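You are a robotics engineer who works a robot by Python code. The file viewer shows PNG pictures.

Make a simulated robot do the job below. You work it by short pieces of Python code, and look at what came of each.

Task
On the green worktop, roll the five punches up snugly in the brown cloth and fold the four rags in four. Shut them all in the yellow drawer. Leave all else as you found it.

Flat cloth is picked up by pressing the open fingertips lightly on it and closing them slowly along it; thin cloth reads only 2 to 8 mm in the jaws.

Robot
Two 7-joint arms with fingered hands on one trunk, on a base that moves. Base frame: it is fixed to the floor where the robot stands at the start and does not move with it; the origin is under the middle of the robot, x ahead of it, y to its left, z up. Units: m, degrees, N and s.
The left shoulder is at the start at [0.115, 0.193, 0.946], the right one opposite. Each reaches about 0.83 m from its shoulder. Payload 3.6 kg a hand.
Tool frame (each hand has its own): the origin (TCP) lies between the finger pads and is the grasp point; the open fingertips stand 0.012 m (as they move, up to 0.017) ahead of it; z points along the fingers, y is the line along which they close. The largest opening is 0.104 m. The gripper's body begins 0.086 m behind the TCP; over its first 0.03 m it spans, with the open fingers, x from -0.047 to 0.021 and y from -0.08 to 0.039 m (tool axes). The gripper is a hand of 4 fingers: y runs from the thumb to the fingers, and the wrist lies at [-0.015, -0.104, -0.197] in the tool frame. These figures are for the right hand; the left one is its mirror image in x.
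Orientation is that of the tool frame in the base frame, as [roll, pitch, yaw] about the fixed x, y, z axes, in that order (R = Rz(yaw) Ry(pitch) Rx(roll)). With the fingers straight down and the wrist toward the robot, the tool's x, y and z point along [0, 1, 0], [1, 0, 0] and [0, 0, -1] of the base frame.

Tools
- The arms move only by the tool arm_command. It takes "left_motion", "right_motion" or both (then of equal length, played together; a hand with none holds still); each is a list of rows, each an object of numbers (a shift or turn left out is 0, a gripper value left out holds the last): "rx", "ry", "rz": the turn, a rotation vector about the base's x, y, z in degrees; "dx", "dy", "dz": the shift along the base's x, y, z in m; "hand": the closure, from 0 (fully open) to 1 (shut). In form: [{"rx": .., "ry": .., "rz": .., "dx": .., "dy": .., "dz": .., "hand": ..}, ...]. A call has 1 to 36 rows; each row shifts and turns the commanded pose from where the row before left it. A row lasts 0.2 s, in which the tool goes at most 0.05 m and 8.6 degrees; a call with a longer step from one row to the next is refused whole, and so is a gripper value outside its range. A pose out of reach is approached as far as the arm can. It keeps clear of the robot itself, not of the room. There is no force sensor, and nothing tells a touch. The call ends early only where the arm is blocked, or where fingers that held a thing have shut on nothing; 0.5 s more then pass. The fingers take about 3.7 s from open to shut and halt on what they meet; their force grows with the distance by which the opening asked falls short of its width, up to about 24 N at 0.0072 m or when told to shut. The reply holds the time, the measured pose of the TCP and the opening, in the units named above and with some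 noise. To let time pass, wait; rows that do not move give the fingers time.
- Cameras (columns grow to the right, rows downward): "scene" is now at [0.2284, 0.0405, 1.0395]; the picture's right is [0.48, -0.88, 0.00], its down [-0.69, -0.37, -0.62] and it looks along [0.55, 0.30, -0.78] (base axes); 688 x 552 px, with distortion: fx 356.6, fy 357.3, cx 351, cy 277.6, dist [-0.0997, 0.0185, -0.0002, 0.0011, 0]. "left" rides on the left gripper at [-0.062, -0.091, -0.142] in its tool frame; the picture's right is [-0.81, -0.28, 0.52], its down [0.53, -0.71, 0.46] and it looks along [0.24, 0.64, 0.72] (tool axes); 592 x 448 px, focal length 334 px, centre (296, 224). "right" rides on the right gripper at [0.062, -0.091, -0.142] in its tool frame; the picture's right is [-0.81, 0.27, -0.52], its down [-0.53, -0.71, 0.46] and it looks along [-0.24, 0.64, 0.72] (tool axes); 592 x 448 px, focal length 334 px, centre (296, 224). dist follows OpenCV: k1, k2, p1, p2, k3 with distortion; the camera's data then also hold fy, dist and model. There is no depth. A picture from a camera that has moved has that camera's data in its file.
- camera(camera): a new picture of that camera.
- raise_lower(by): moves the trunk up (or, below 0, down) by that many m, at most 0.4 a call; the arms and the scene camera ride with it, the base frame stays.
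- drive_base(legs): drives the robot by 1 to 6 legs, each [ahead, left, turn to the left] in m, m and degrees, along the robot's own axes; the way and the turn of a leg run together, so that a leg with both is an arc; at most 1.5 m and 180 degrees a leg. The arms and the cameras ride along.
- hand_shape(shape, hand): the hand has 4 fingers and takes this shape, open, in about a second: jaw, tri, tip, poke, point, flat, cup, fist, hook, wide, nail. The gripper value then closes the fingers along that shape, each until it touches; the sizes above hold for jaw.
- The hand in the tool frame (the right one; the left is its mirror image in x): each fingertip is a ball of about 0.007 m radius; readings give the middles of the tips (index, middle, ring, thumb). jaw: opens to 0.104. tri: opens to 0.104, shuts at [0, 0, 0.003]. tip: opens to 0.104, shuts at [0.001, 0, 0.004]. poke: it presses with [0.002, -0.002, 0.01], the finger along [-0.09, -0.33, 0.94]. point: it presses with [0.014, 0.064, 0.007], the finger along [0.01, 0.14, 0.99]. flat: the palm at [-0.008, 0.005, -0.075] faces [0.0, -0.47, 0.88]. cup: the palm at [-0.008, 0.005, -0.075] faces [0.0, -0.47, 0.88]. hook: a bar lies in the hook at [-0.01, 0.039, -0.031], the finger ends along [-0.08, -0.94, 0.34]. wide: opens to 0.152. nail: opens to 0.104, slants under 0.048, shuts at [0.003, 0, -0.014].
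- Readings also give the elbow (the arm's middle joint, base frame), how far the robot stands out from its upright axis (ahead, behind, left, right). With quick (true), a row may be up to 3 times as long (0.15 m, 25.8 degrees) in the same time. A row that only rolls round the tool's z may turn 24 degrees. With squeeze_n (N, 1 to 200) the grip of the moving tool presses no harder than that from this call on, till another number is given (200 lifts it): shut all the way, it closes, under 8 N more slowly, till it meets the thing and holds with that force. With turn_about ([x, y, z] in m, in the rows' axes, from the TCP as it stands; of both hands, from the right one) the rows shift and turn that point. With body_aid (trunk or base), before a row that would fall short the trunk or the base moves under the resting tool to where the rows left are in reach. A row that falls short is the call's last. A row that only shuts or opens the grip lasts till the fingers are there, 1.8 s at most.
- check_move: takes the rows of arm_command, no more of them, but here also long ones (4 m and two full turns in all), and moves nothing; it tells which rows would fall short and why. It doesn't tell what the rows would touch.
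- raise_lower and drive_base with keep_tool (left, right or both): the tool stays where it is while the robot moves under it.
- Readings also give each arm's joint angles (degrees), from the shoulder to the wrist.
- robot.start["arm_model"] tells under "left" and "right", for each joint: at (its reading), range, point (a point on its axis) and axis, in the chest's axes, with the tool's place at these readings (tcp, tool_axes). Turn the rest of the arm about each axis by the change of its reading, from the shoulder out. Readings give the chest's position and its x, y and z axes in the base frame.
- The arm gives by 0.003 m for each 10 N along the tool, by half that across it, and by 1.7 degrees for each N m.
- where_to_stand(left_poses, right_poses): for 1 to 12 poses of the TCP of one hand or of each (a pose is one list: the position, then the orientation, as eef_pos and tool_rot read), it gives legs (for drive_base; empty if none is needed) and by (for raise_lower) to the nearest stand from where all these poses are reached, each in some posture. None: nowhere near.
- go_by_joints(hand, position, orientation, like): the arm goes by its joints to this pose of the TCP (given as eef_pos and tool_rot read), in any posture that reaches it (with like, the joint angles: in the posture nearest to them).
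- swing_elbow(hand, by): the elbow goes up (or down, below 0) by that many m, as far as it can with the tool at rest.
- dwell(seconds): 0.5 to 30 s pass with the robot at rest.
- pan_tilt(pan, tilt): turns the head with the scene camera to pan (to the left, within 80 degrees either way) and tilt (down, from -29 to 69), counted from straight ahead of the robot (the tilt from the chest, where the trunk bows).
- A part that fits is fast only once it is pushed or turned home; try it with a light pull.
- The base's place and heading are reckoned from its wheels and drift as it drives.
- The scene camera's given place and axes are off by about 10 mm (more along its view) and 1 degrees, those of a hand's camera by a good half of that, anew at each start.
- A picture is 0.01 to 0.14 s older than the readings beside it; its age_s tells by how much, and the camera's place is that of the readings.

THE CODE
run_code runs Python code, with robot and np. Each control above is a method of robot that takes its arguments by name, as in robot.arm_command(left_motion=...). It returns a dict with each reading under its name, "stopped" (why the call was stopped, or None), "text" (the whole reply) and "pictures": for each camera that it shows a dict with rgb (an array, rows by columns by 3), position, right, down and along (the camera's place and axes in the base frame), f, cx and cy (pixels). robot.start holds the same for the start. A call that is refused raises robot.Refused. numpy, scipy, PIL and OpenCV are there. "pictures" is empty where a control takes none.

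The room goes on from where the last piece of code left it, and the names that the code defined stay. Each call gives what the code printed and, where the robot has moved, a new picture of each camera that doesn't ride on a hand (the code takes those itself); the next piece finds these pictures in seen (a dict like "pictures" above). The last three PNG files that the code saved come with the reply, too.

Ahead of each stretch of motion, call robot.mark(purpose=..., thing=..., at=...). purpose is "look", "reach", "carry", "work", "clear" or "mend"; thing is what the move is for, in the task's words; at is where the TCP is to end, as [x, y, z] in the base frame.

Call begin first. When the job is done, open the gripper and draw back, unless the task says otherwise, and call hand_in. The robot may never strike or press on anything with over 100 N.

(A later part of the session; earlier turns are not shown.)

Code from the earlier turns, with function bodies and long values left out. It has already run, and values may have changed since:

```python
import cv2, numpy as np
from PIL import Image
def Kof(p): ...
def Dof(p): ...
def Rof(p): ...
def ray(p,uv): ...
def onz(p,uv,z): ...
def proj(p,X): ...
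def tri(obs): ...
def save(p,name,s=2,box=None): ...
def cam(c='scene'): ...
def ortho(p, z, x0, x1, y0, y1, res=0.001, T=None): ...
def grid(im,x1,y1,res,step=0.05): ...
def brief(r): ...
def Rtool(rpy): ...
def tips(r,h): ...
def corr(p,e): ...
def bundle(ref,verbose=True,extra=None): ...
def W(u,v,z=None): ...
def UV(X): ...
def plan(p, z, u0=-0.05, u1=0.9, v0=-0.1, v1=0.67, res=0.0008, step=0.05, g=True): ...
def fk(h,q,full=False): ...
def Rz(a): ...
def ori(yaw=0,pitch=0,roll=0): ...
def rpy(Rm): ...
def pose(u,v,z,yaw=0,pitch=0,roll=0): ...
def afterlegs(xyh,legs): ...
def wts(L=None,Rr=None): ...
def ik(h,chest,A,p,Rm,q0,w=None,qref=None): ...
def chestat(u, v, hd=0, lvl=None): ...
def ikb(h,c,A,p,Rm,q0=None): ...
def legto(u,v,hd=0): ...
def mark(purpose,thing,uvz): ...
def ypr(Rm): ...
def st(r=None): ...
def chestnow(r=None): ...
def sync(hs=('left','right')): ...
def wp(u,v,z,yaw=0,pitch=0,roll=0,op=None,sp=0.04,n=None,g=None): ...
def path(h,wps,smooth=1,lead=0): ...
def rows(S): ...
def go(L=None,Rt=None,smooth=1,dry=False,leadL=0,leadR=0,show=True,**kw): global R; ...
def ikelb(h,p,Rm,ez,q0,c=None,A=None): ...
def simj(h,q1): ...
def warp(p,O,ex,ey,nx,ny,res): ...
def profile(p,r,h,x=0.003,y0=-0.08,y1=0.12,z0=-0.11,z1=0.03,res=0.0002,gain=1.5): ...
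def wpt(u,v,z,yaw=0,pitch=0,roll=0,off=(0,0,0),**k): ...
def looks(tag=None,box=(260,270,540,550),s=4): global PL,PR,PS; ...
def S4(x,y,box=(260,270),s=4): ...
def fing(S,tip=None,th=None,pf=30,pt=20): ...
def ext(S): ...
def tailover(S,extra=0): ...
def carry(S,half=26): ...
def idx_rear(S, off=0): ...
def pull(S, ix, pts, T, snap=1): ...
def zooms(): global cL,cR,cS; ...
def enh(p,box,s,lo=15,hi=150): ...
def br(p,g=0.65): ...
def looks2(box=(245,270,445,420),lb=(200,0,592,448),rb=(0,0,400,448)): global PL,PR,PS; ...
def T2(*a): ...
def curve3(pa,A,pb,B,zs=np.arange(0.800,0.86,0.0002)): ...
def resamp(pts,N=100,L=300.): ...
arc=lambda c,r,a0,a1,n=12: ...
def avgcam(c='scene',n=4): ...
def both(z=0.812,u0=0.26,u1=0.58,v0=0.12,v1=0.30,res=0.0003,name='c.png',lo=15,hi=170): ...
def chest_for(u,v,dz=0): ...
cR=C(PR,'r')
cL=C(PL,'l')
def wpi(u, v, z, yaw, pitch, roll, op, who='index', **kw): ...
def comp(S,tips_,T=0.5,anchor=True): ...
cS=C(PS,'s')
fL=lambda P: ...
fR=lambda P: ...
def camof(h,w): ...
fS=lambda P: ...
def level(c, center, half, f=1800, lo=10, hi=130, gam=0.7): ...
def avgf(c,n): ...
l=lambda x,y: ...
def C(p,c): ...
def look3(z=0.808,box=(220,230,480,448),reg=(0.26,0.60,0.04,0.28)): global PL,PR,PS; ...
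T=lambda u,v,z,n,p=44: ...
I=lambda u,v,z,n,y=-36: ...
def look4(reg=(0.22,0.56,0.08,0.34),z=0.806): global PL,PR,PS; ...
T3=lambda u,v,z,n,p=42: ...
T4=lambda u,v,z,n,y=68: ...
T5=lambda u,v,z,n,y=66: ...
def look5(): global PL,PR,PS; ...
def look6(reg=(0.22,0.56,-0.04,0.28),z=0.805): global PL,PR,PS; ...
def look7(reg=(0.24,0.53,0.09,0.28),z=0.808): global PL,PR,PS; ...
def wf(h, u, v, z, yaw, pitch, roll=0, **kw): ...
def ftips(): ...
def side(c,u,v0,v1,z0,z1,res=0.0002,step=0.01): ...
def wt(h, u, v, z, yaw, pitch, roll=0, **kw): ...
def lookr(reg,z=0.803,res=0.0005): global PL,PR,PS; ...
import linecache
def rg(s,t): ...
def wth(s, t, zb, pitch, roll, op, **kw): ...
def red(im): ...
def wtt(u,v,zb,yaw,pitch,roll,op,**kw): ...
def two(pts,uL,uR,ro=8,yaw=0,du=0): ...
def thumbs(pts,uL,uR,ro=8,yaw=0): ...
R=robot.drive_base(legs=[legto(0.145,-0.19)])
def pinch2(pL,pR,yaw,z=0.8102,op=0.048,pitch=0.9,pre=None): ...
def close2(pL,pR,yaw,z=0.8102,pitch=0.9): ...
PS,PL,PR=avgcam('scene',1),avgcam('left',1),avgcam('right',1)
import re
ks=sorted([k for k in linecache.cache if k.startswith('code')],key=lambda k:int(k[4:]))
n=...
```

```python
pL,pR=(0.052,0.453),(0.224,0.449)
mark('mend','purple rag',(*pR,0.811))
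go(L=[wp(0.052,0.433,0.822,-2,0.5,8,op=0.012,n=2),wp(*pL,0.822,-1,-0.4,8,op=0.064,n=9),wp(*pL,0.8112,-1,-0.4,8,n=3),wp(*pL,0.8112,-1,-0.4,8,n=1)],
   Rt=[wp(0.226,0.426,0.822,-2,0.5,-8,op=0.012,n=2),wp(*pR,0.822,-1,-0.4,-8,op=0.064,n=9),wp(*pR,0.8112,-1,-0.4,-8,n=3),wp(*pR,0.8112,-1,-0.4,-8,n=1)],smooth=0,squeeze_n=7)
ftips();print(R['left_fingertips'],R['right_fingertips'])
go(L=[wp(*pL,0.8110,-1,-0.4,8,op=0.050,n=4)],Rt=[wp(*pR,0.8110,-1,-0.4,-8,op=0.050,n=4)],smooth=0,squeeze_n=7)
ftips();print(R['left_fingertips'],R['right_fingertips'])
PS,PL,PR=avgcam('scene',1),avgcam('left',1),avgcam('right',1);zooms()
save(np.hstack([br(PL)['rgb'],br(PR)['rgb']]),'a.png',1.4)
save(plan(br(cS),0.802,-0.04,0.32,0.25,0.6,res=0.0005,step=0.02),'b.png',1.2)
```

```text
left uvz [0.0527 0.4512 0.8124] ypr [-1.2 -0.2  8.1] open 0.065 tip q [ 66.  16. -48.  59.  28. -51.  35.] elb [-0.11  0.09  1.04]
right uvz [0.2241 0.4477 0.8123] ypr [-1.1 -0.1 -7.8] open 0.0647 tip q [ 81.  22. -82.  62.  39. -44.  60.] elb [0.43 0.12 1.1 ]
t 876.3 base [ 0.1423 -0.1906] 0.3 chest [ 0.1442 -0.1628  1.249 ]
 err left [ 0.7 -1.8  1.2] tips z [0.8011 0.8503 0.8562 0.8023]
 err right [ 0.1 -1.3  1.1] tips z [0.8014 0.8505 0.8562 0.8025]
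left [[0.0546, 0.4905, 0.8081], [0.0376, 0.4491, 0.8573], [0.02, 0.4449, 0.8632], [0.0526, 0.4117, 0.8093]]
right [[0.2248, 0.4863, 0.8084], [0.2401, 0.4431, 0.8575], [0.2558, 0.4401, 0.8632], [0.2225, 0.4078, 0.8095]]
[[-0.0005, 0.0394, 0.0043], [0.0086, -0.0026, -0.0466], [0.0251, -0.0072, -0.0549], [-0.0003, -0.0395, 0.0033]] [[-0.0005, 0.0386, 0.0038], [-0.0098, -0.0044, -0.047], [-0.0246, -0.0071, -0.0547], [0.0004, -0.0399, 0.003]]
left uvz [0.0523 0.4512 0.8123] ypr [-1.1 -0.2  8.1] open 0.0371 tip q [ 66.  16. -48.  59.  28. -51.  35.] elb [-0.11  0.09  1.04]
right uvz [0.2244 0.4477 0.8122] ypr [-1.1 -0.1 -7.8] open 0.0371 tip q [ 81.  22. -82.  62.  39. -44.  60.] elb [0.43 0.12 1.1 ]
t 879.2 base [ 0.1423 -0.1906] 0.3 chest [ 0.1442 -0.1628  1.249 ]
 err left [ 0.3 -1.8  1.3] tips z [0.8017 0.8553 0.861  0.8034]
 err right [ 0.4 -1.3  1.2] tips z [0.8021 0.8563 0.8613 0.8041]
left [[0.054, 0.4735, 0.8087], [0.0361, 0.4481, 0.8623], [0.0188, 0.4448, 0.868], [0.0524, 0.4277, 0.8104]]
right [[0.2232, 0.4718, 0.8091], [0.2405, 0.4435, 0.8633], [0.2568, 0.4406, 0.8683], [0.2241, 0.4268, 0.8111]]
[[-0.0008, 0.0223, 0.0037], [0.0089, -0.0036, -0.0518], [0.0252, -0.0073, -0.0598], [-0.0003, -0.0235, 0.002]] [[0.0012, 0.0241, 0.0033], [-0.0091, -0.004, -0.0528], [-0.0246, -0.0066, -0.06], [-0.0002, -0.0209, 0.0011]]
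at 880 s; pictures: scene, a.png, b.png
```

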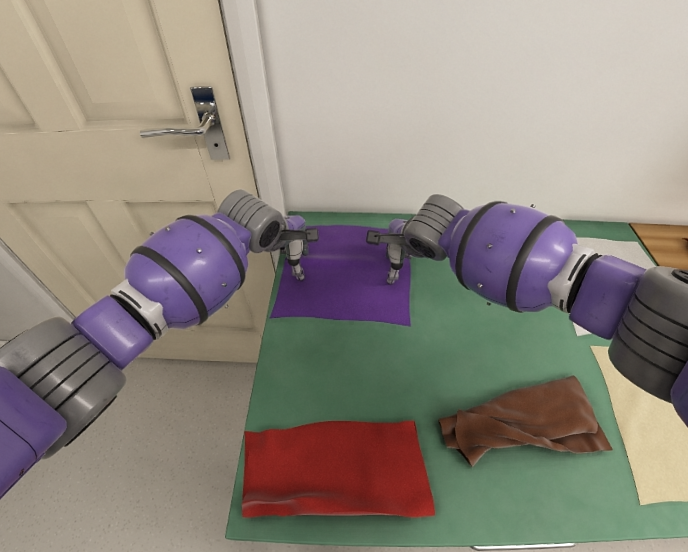

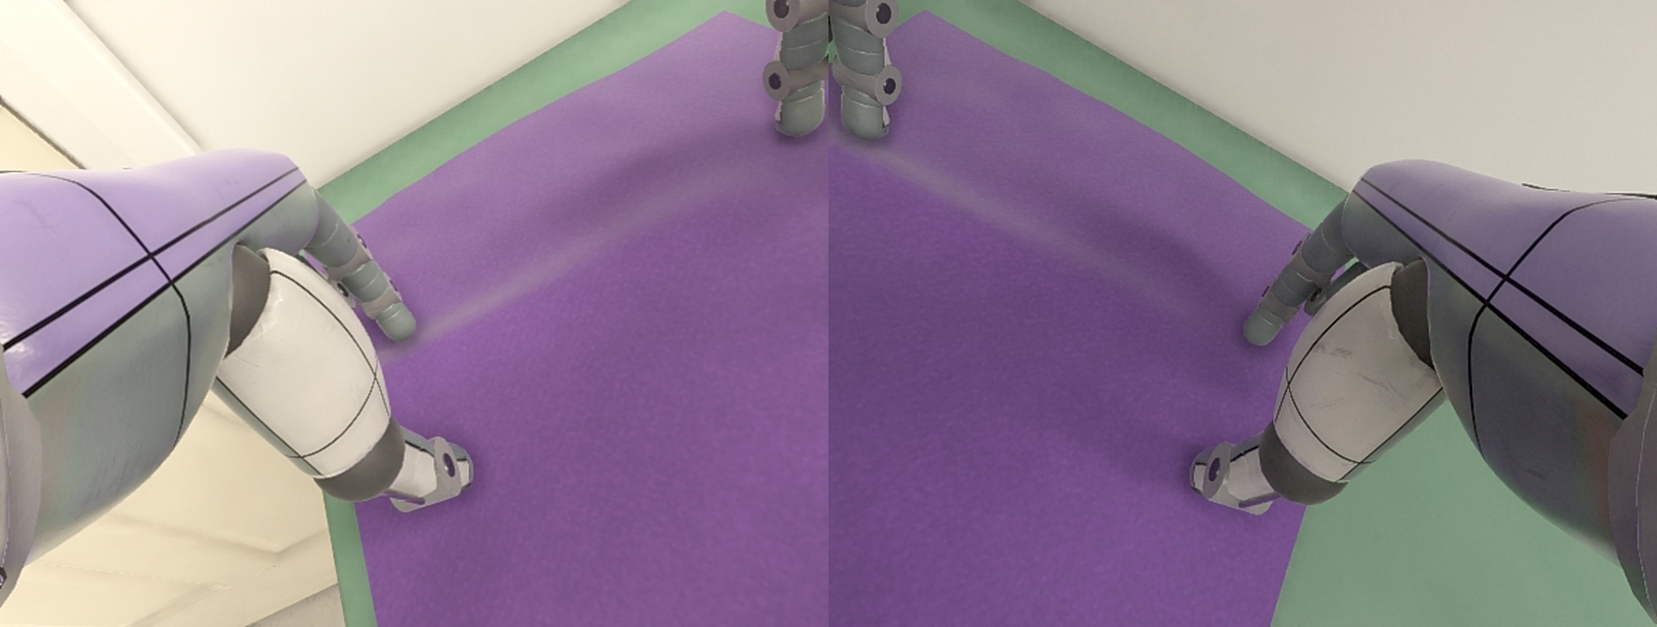

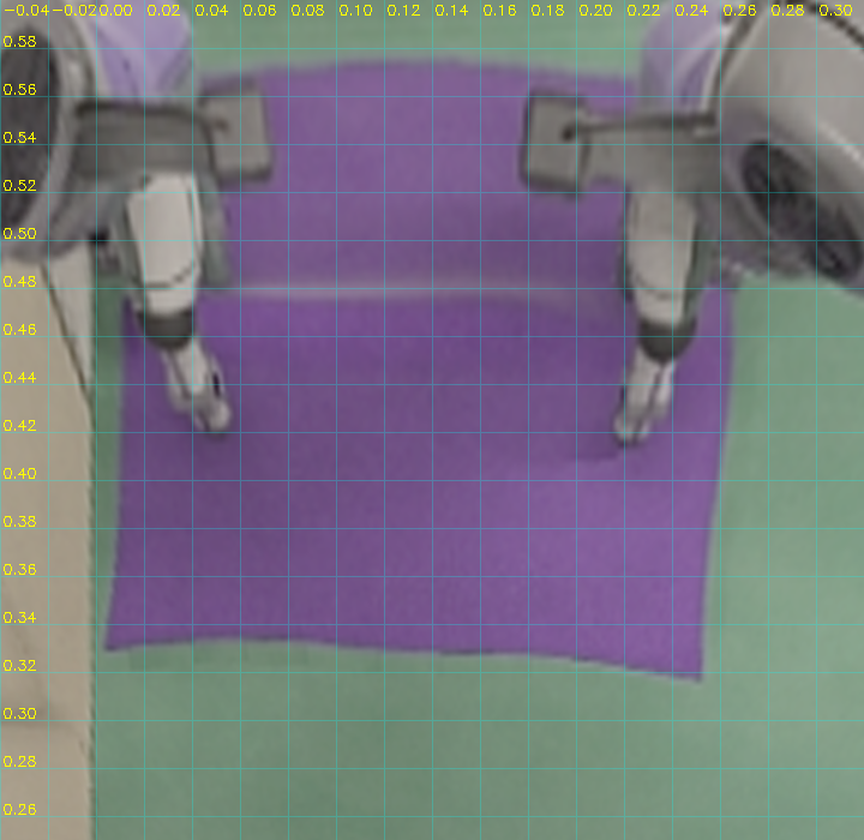

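```python
pL,pR=(0.052,0.455),(0.224,0.449)
go(L=[wp(*pL,0.8104,-1,0.2,8,n=1),wp(*pL,0.8100,-1,0.2,8,g=1,n=8),wp(*pL,0.8112,-1,0.2,8,g=1,n=2)],Rt=[wp(*pR,0.8104,-1,0.3,-8,n=1),wp(*pR,0.8100,-1,0.3,-8,g=1,n=8),wp(*pR,0.8112,-1,0.3,-8,g=1,n=2)],smooth=0,squeeze_n=7)
ftips();print(R['left_fingertips'],R['right_fingertips'])
PS,PL,PR=avgcam('scene',1),avgcam('left',1),avgcam('right',1);zooms()
save(np.hstack([br(PL)['rgb'],br(PR)['rgb']]),'a.png',1.4)
save(plan(br(cS),0.802,-0.04,0.32,0.25,0.6,res=0.0005,step=0.02),'b.png',1.2)
```

```text
left uvz [0.0527 0.4533 0.8129] ypr [-1.1  0.3  8.1] open 0.0 tip q [ 67.  15. -48.  59.  28. -51.  35.] elb [-0.11  0.09  1.04]
right uvz [0.2241 0.4476 0.8132] ypr [-1.1  0.4 -7.8] open 0.009 tip q [ 81.  22. -82.  63.  38. -44.  61.] elb [0.43 0.12 1.1 ]
t 884.9 base [ 0.1423 -0.1906] 0.3 chest [ 0.1441 -0.163   1.249 ]
 err left [ 0.7 -1.7  1.7] tips z [0.802  0.8596 0.8655 0.8033]
 err right [ 0.1 -1.4  2. ] tips z [0.803  0.8634 0.8673 0.8045]
left [[0.0555, 0.4573, 0.809], [0.0372, 0.4482, 0.8666], [0.0189, 0.4476, 0.8725], [0.0516, 0.448, 0.8103]]
right [[0.2223, 0.4543, 0.81], [0.241, 0.4443, 0.8704], [0.2581, 0.4428, 0.8743], [0.2229, 0.4393, 0.8115]]
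[[-0.0022, 0.0041, 0.0043], [0.0077, -0.0051, -0.0554], [0.0249, -0.006, -0.0638], [0.0013, -0.0053, 0.0024]] [[0.0014, 0.0067, 0.0035], [-0.0091, -0.0026, -0.059], [-0.0255, -0.0037, -0.0652], [0.0008, -0.0083, 0.0018]]
at 885 s; pictures: scene, a.png, b.png
```

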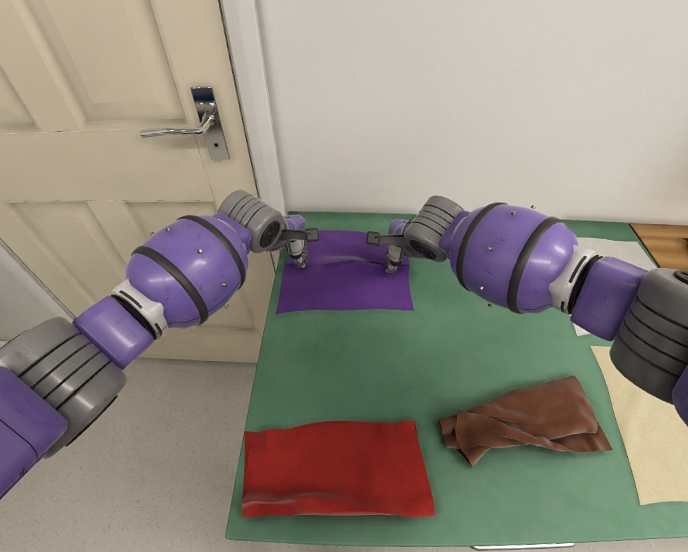

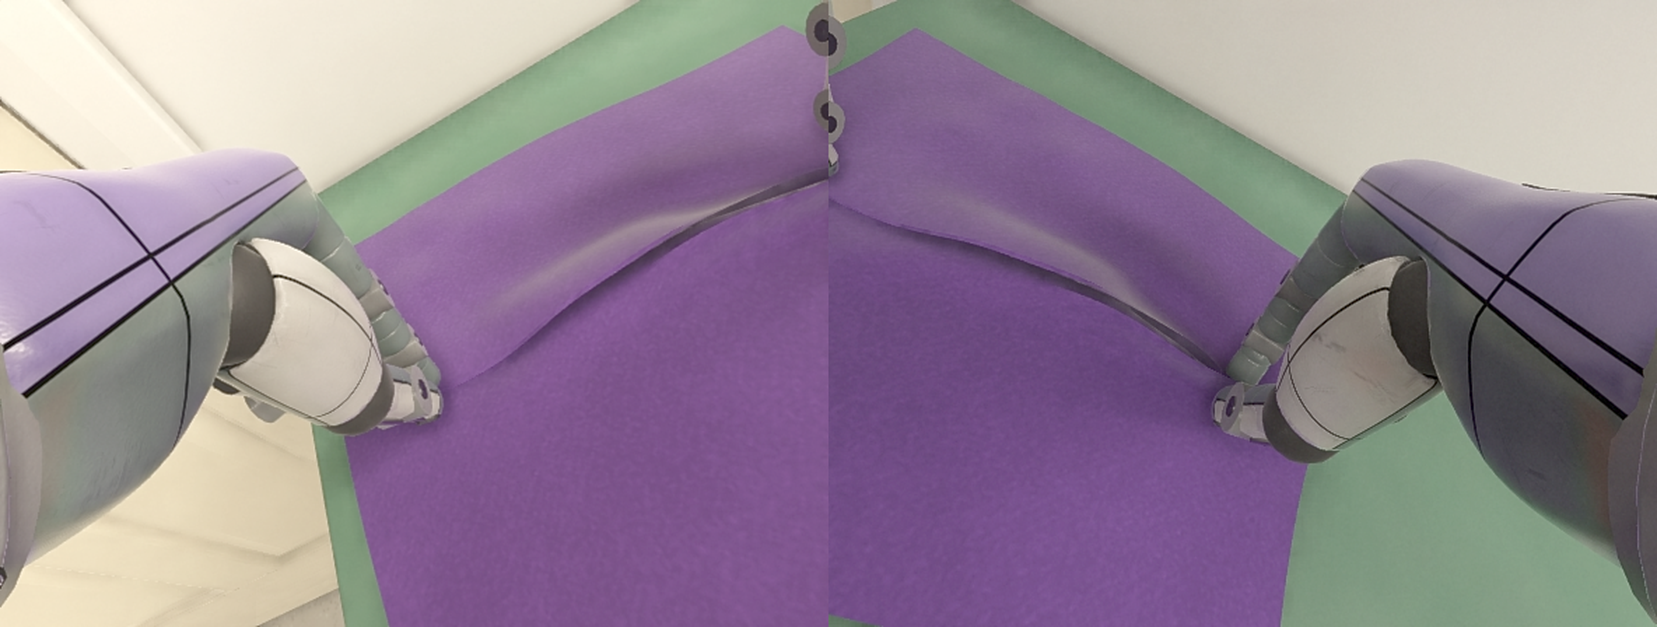

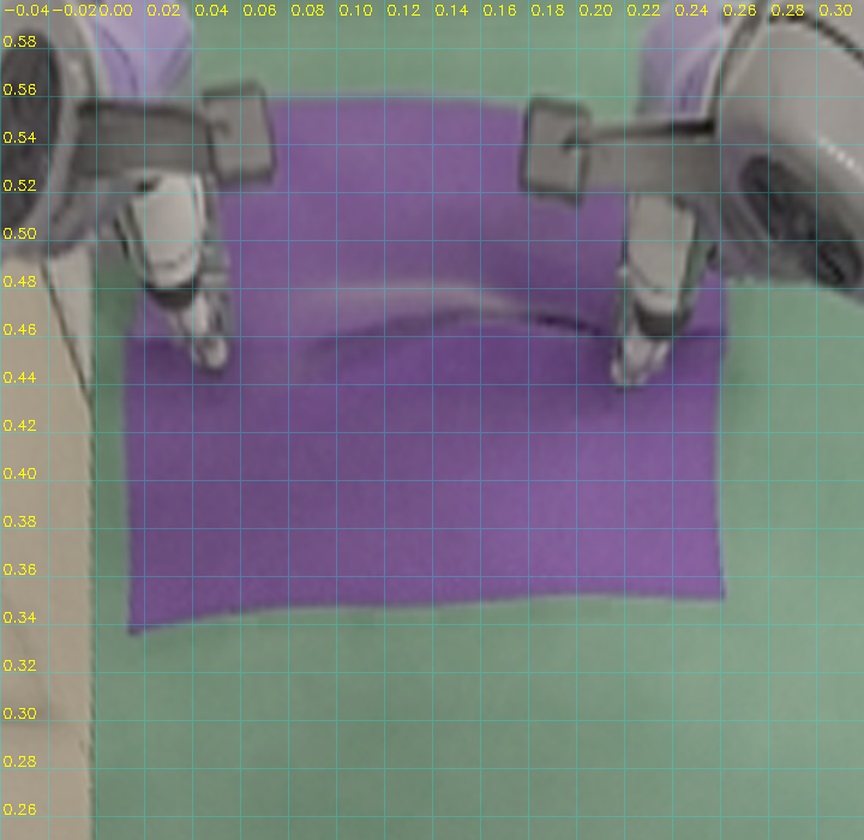

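```python
mark('mend','purple rag',(0.056,0.452,0.826))
go(L=[wp(0.052,0.454,0.826,-1,0.3,8,op=0.012,n=2),wp(0.055,0.452,0.836,-1,0.4,8,op=0.046,n=6)],Rt=[wp(0.224,0.448,0.816,-1,0.3,-8,g=1,n=2),wp(0.227,0.446,0.848,-1,0.3,-8,g=1,n=6)],smooth=0,squeeze_n=7)
PS,PL,PR=avgcam('scene',1),avgcam('left',1),avgcam('right',1);zooms()
save(np.hstack([br(PL)['rgb'],br(PR)['rgb']]),'a.png',1.4)
save(plan(br(cS),0.802,-0.04,0.32,0.25,0.6,res=0.0005,step=0.02),'b.png',1.2)
Image.fromarray(np.hstack([plan(br(c,0.7),0.802,-0.04,0.32,0.3,0.6,res=0.0005,step=0.02) for c in (cL,cR)])).save('c.png')
```

```text
left uvz [0.0552 0.45   0.8379] ypr [-1.1  0.3  8.1] open 0.036 tip q [ 67.  17. -48.  65.  28. -56.  36.] elb [-0.12  0.09  1.04]
right uvz [0.2271 0.4448 0.8493] ypr [-1.1  0.4 -7.8] open 0.0093 tip q [ 83.  26. -81.  70.  39. -50.  61.] elb [0.44 0.12 1.11]
t 887.0 base [ 0.1423 -0.1906] 0.3 chest [ 0.1442 -0.1627  1.249 ]
 err left [ 0.2 -2.   1.9] tips z [0.826  0.8761 0.882  0.8273]
 err right [ 0.1 -1.2  1.3] tips z [0.8402 0.8995 0.9034 0.8407]
at 887 s; pictures: scene, a.png, b.png, c.png
```

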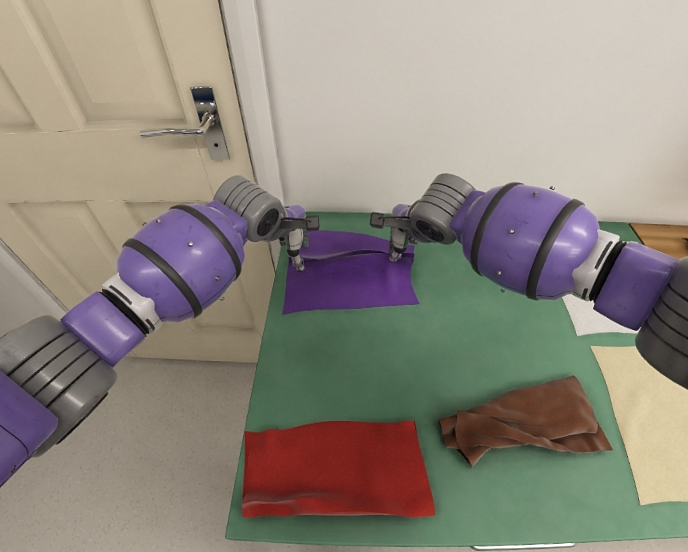

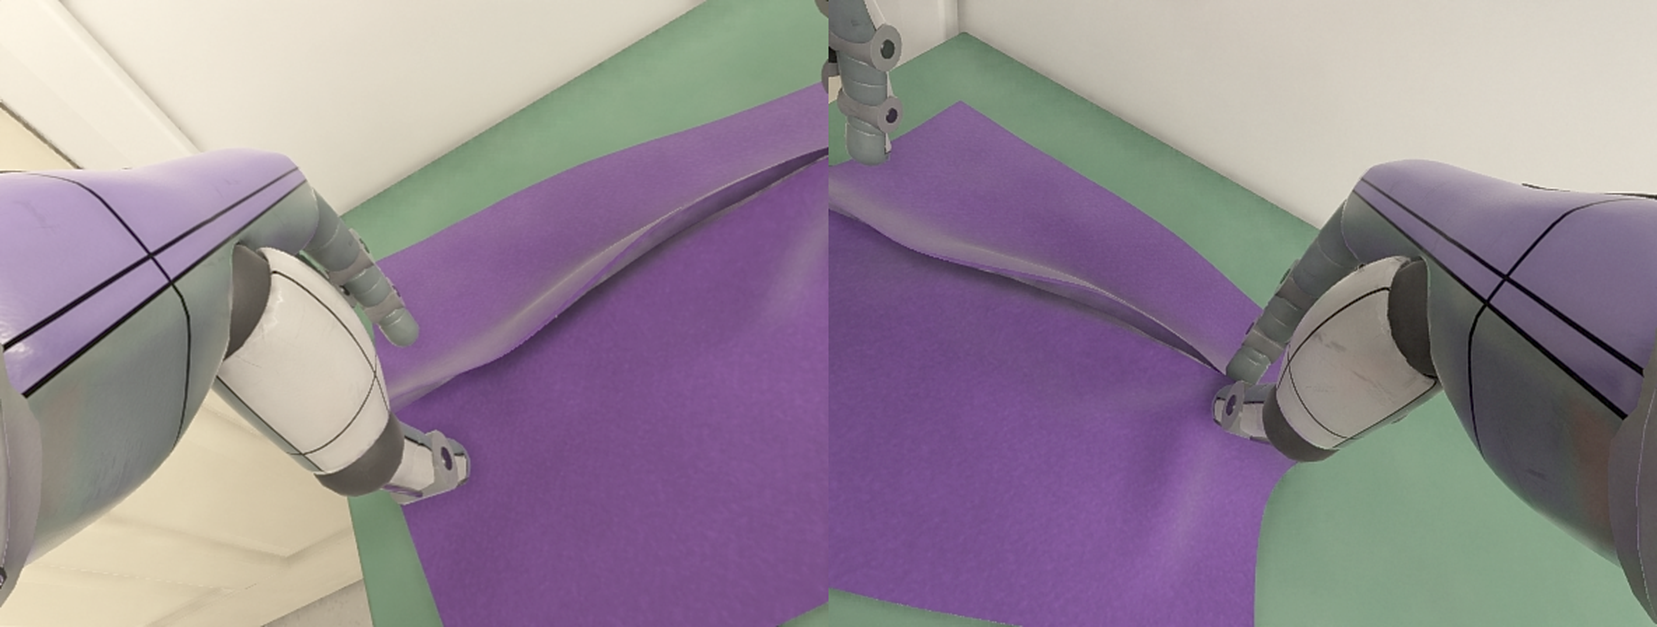

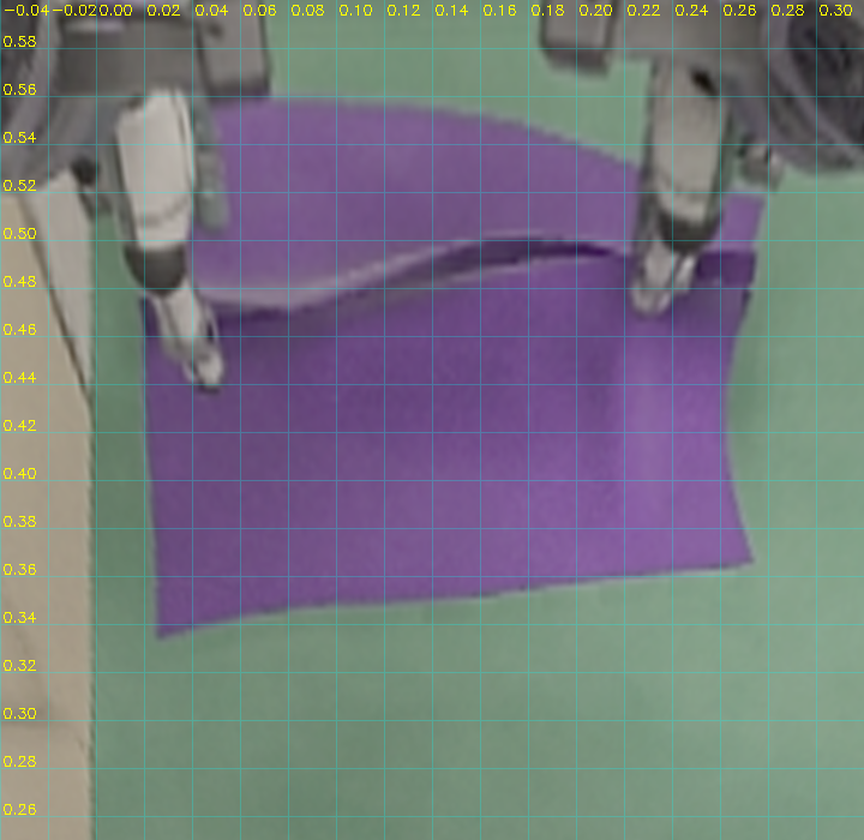

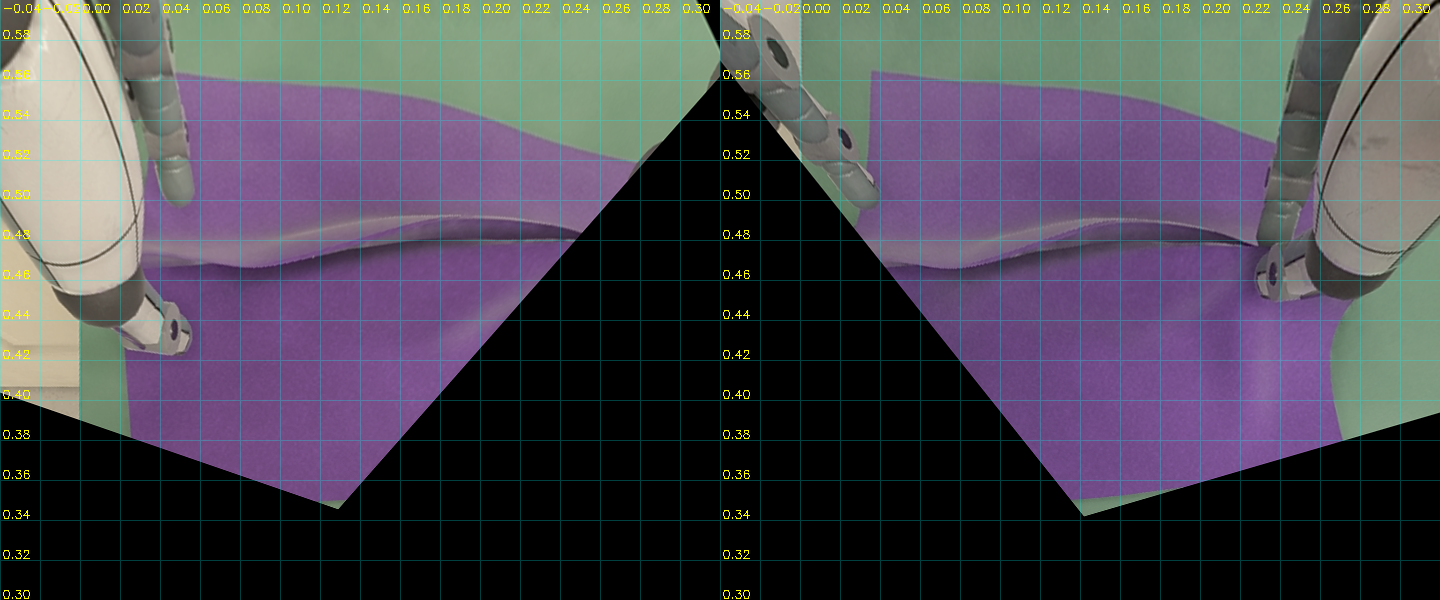

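```python
pL=(0.060,0.4545)
go(L=[wp(*pL,0.822,0,0.4,8,op=0.040,n=2),wp(*pL,0.8108,0,0.5,8,n=3),wp(*pL,0.8105,0,0.5,8,g=1,n=8),wp(*pL,0.8112,0,0.5,8,g=1,n=2)],smooth=0,squeeze_n=7)
ftips()
PS,PL,PR=avgcam('scene',1),avgcam('left',1),avgcam('right',1);zooms()
save(np.hstack([br(PL)['rgb'],br(PR)['rgb']]),'a.png',1.4)
save(plan(br(cS),0.802,-0.04,0.32,0.25,0.6,res=0.0005,step=0.02),'b.png',1.2)
assert R['left_opening']>0.003 and R['right_opening']>0.003
mark('work','purple rag',(0.224,0.225,0.82))
go(L=[wp(0.060,0.452,0.84,0,1,8,n=2),wp(0.058,0.44,0.895,0,4,8,n=3),wp(0.057,0.42,0.922,0,8,8,n=2)],
   Rt=[wp(0.228,0.446,0.856,-1,1,-8,n=2),wp(0.227,0.438,0.895,0,4,-8,n=3),wp(0.226,0.42,0.922,0,8,-8,n=2)],squeeze_n=7)
PS,PL,PR=avgcam('scene',1),avgcam('left',1),avgcam('right',1);zooms()
save(np.hstack([br(PL)['rgb'],br(PR)['rgb']]),'c.png',1.4)
```

```text
left uvz [0.0601 0.4525 0.8135] ypr [-0.1  0.3  8.1] open 0.0 tip q [ 66.  14. -48.  59.  26. -52.  37.] elb [-0.11  0.09  1.04]
right uvz [0.2271 0.4445 0.8492] ypr [-1.1  0.4 -7.8] open 0.0093 tip q [ 83.  26. -81.  70.  40. -50.  61.] elb [0.44 0.12 1.11]
t 892.5 base [ 0.1423 -0.1906] 0.3 chest [ 0.1442 -0.1629  1.249 ]
 err left [ 0.1 -2.   2.3] tips z [0.8028 0.8541 0.859  0.8018]
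left [[0.0632, 0.4565, 0.8098], [0.0451, 0.4485, 0.8611], [0.027, 0.4452, 0.866], [0.0594, 0.4472, 0.8088]]
right [[0.2247, 0.4512, 0.8471], [0.2441, 0.4412, 0.9064], [0.2611, 0.4397, 0.9103], [0.2253, 0.436, 0.8476]]
Traceback (most recent call last):
  File "code306", line 7, in <module>
    assert R['left_opening']>0.003 and R['right_opening']>0.003
           ^^^^^^^^^^^^^^^^^^^^^^^^^^^^^^^^^^^^^^^^^^^^^^^^^^^^
AssertionError
at 893 s; pictures: scene, a.png, b.png
```

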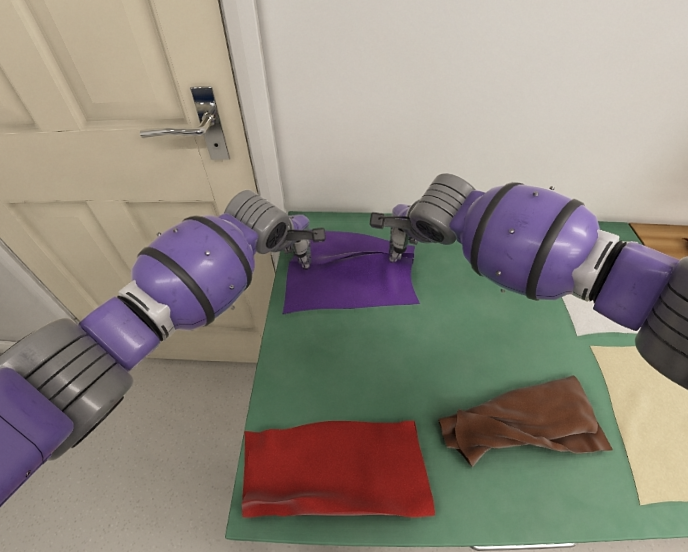

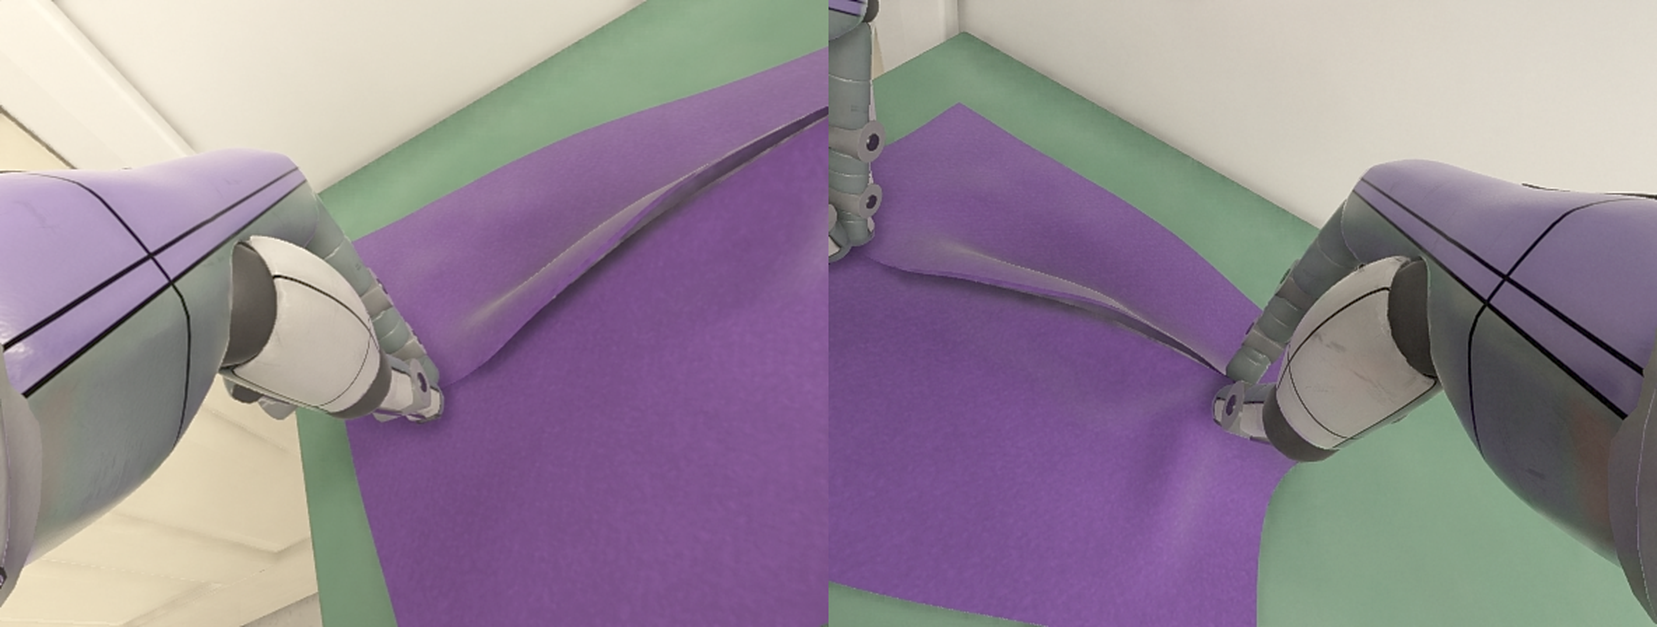

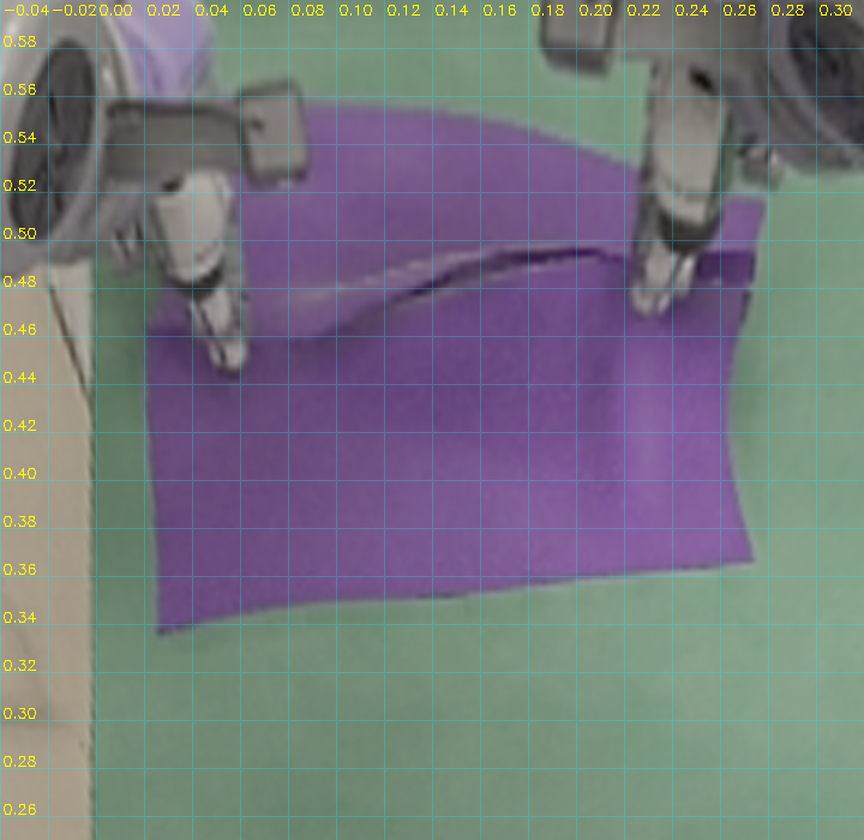

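```python
mark('mend','purple rag',(0.068,0.456,0.8115))
go(L=[wp(0.060,0.453,0.826,0,1,8,op=0.012,n=2),wtt(0.067,0.432,0.818,0,3,8,0.04,n=6),wtt(0.068,0.432,0.8030,0,4,8,0.04,n=3),wtt(0.068,0.449,0.8018,0,4,8,0.04,n=3)],smooth=0,squeeze_n=7)
ftips()
PS,PL,PR=avgcam('scene',1),avgcam('left',1),avgcam('right',1);zooms()
save(np.hstack([br(PL)['rgb'],br(PR)['rgb']]),'a.png',1.4)
Image.fromarray(np.vstack([level(cL,W(0.08,0.46,0.81),(500,250),f=1200,lo=10,hi=200),level(cR,W(0.08,0.46,0.81),(500,250),f=1500,lo=10,hi=200)])).save('b.png')
```

```text
left uvz [0.0681 0.4739 0.8161] ypr [-0.2  4.   8.1] open 0.0371 tip q [ 68.  12. -49.  54.  24. -46.  38.] elb [-0.09  0.1   1.05]
right uvz [0.2272 0.4447 0.8491] ypr [-1.1  0.4 -7.8] open 0.0093 tip q [ 83.  26. -81.  70.  39. -50.  61.] elb [0.44 0.12 1.11]
t 895.9 base [ 0.1423 -0.1906] 0.3 chest [ 0.1442 -0.1627  1.2491]
 err left [ 0.6 -1.8  2. ] tips z [0.8074 0.8546 0.8601 0.804 ]
left [[0.0687, 0.5014, 0.8144], [0.0536, 0.4666, 0.8616], [0.0356, 0.4635, 0.8671], [0.0669, 0.447, 0.811]]
right [[0.2248, 0.4514, 0.847], [0.2441, 0.4414, 0.9063], [0.2612, 0.4399, 0.9102], [0.2254, 0.4362, 0.8475]]
at 896 s; pictures: scene, a.png, b.png
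```

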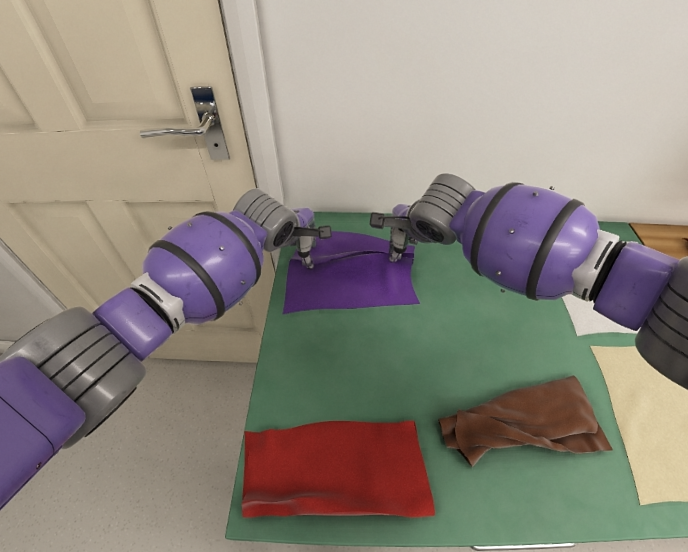

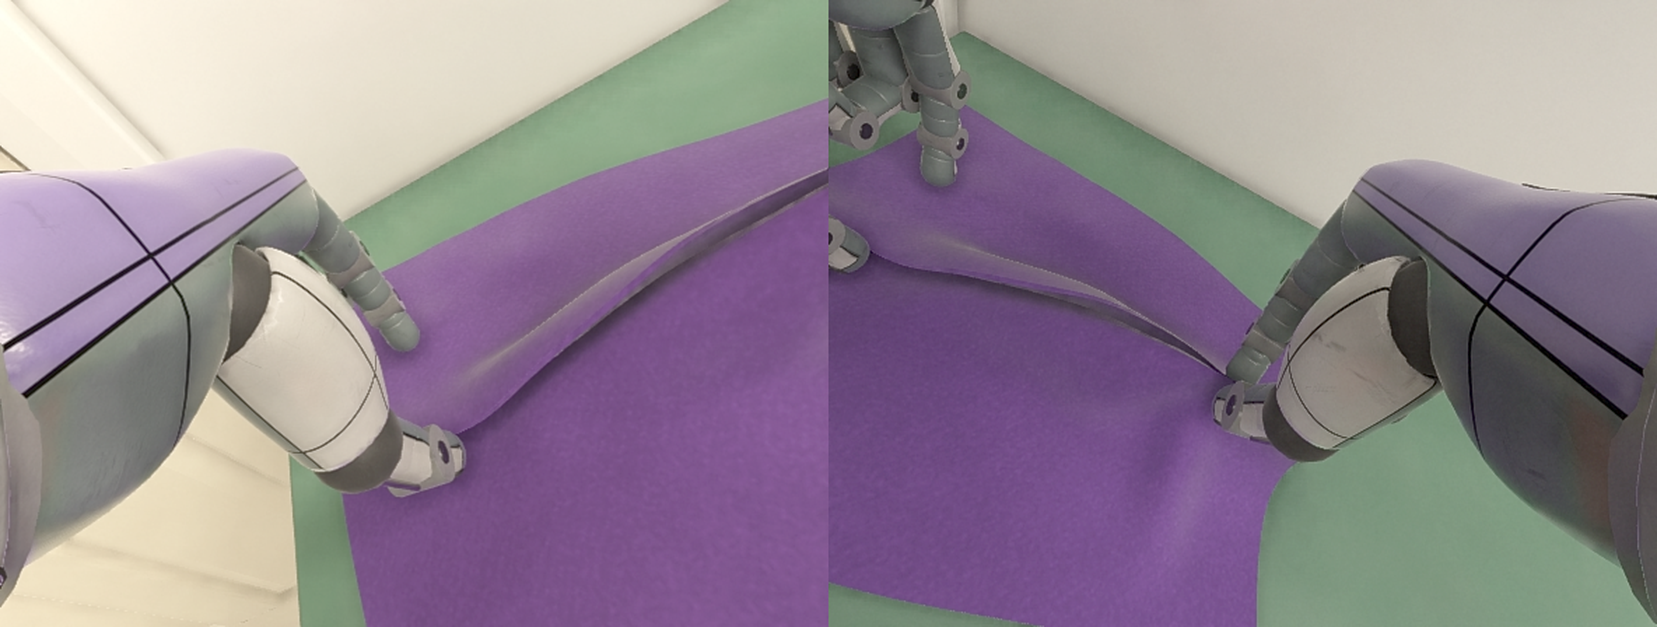

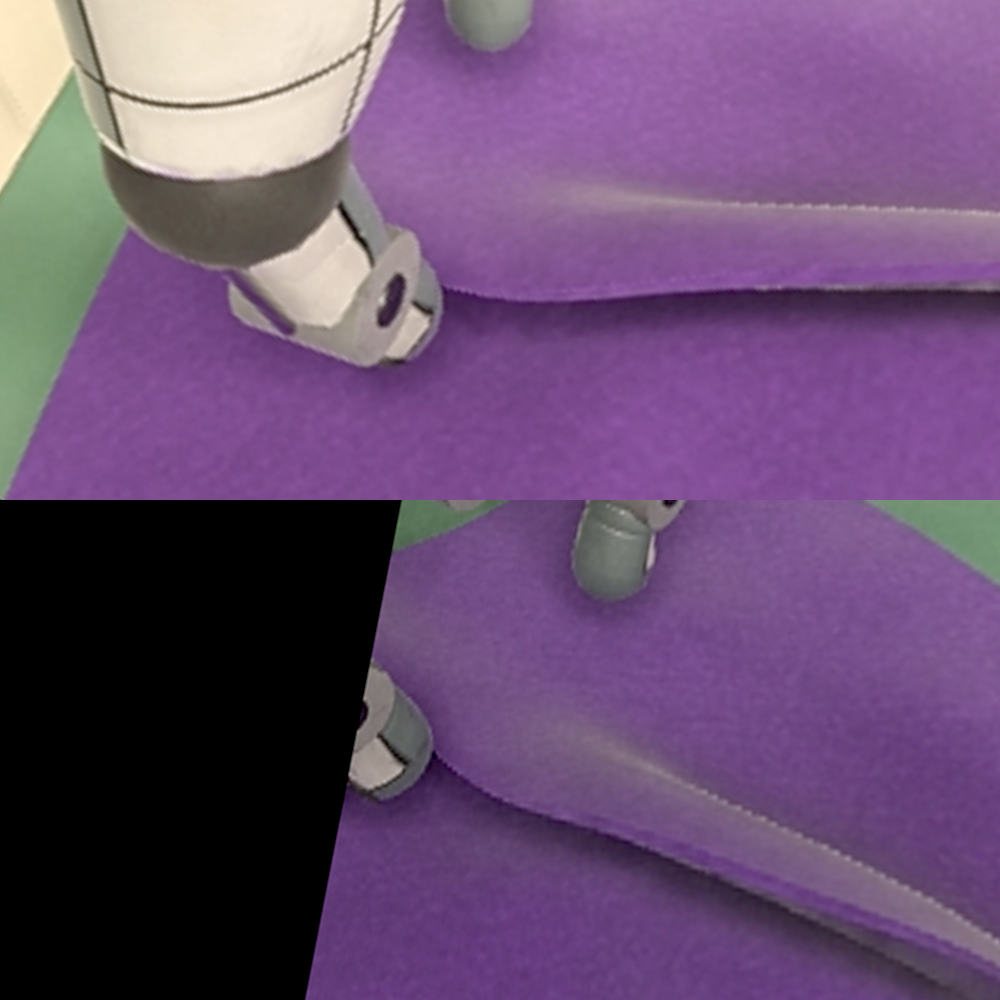

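```python
go(Rt=[wp(0.231,0.446,0.880,-1,0.3,-8,g=1,n=5)],L=[wtt(0.080,0.445,0.8020,0,4,9,0.04,n=5)],smooth=0,squeeze_n=7)
ftips()
PS,PL,PR=avgcam('scene',1),avgcam('left',1),avgcam('right',1);zooms()
save(np.hstack([br(PL)['rgb'],br(PR)['rgb']]),'a.png',1.4)
save(plan(br(cS),0.802,-0.04,0.32,0.25,0.6,res=0.0005,step=0.02),'b.png',1.2)
Image.fromarray(np.vstack([level(cL,W(0.09,0.46,0.81),(500,250),f=1200,lo=10,hi=200),level(cR,W(0.09,0.46,0.81),(500,250),f=1500,lo=10,hi=200)])).save('c.png')
```

```text
left uvz [0.0795 0.4695 0.8163] ypr [0.  3.9 9.1] open 0.0371 tip q [ 68.  11. -49.  55.  23. -47.  39.] elb [-0.09  0.09  1.04]
right uvz [0.2318 0.4442 0.8814] ypr [-1.1  0.4 -7.8] open 0.0093 tip q [ 86.  28. -81.  74.  42. -53.  62.] elb [0.46 0.12 1.13]
t 897.4 base [ 0.1423 -0.1906] 0.3 chest [ 0.1442 -0.1629  1.2491]
 err left [ 0.  -2.2  2. ] tips z [0.8076 0.8546 0.8598 0.8044]
 err right [ 0.8 -1.8  1.4] tips z [0.8723 0.9316 0.9355 0.8728]
left [[0.08, 0.4969, 0.8146], [0.0642, 0.4621, 0.8616], [0.0462, 0.4589, 0.8668], [0.0804, 0.4421, 0.8114]]
right [[0.2294, 0.451, 0.8793], [0.2488, 0.4409, 0.9386], [0.2659, 0.4395, 0.9425], [0.2301, 0.4358, 0.8798]]
at 898 s; pictures: scene, a.png, b.png, c.png
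```

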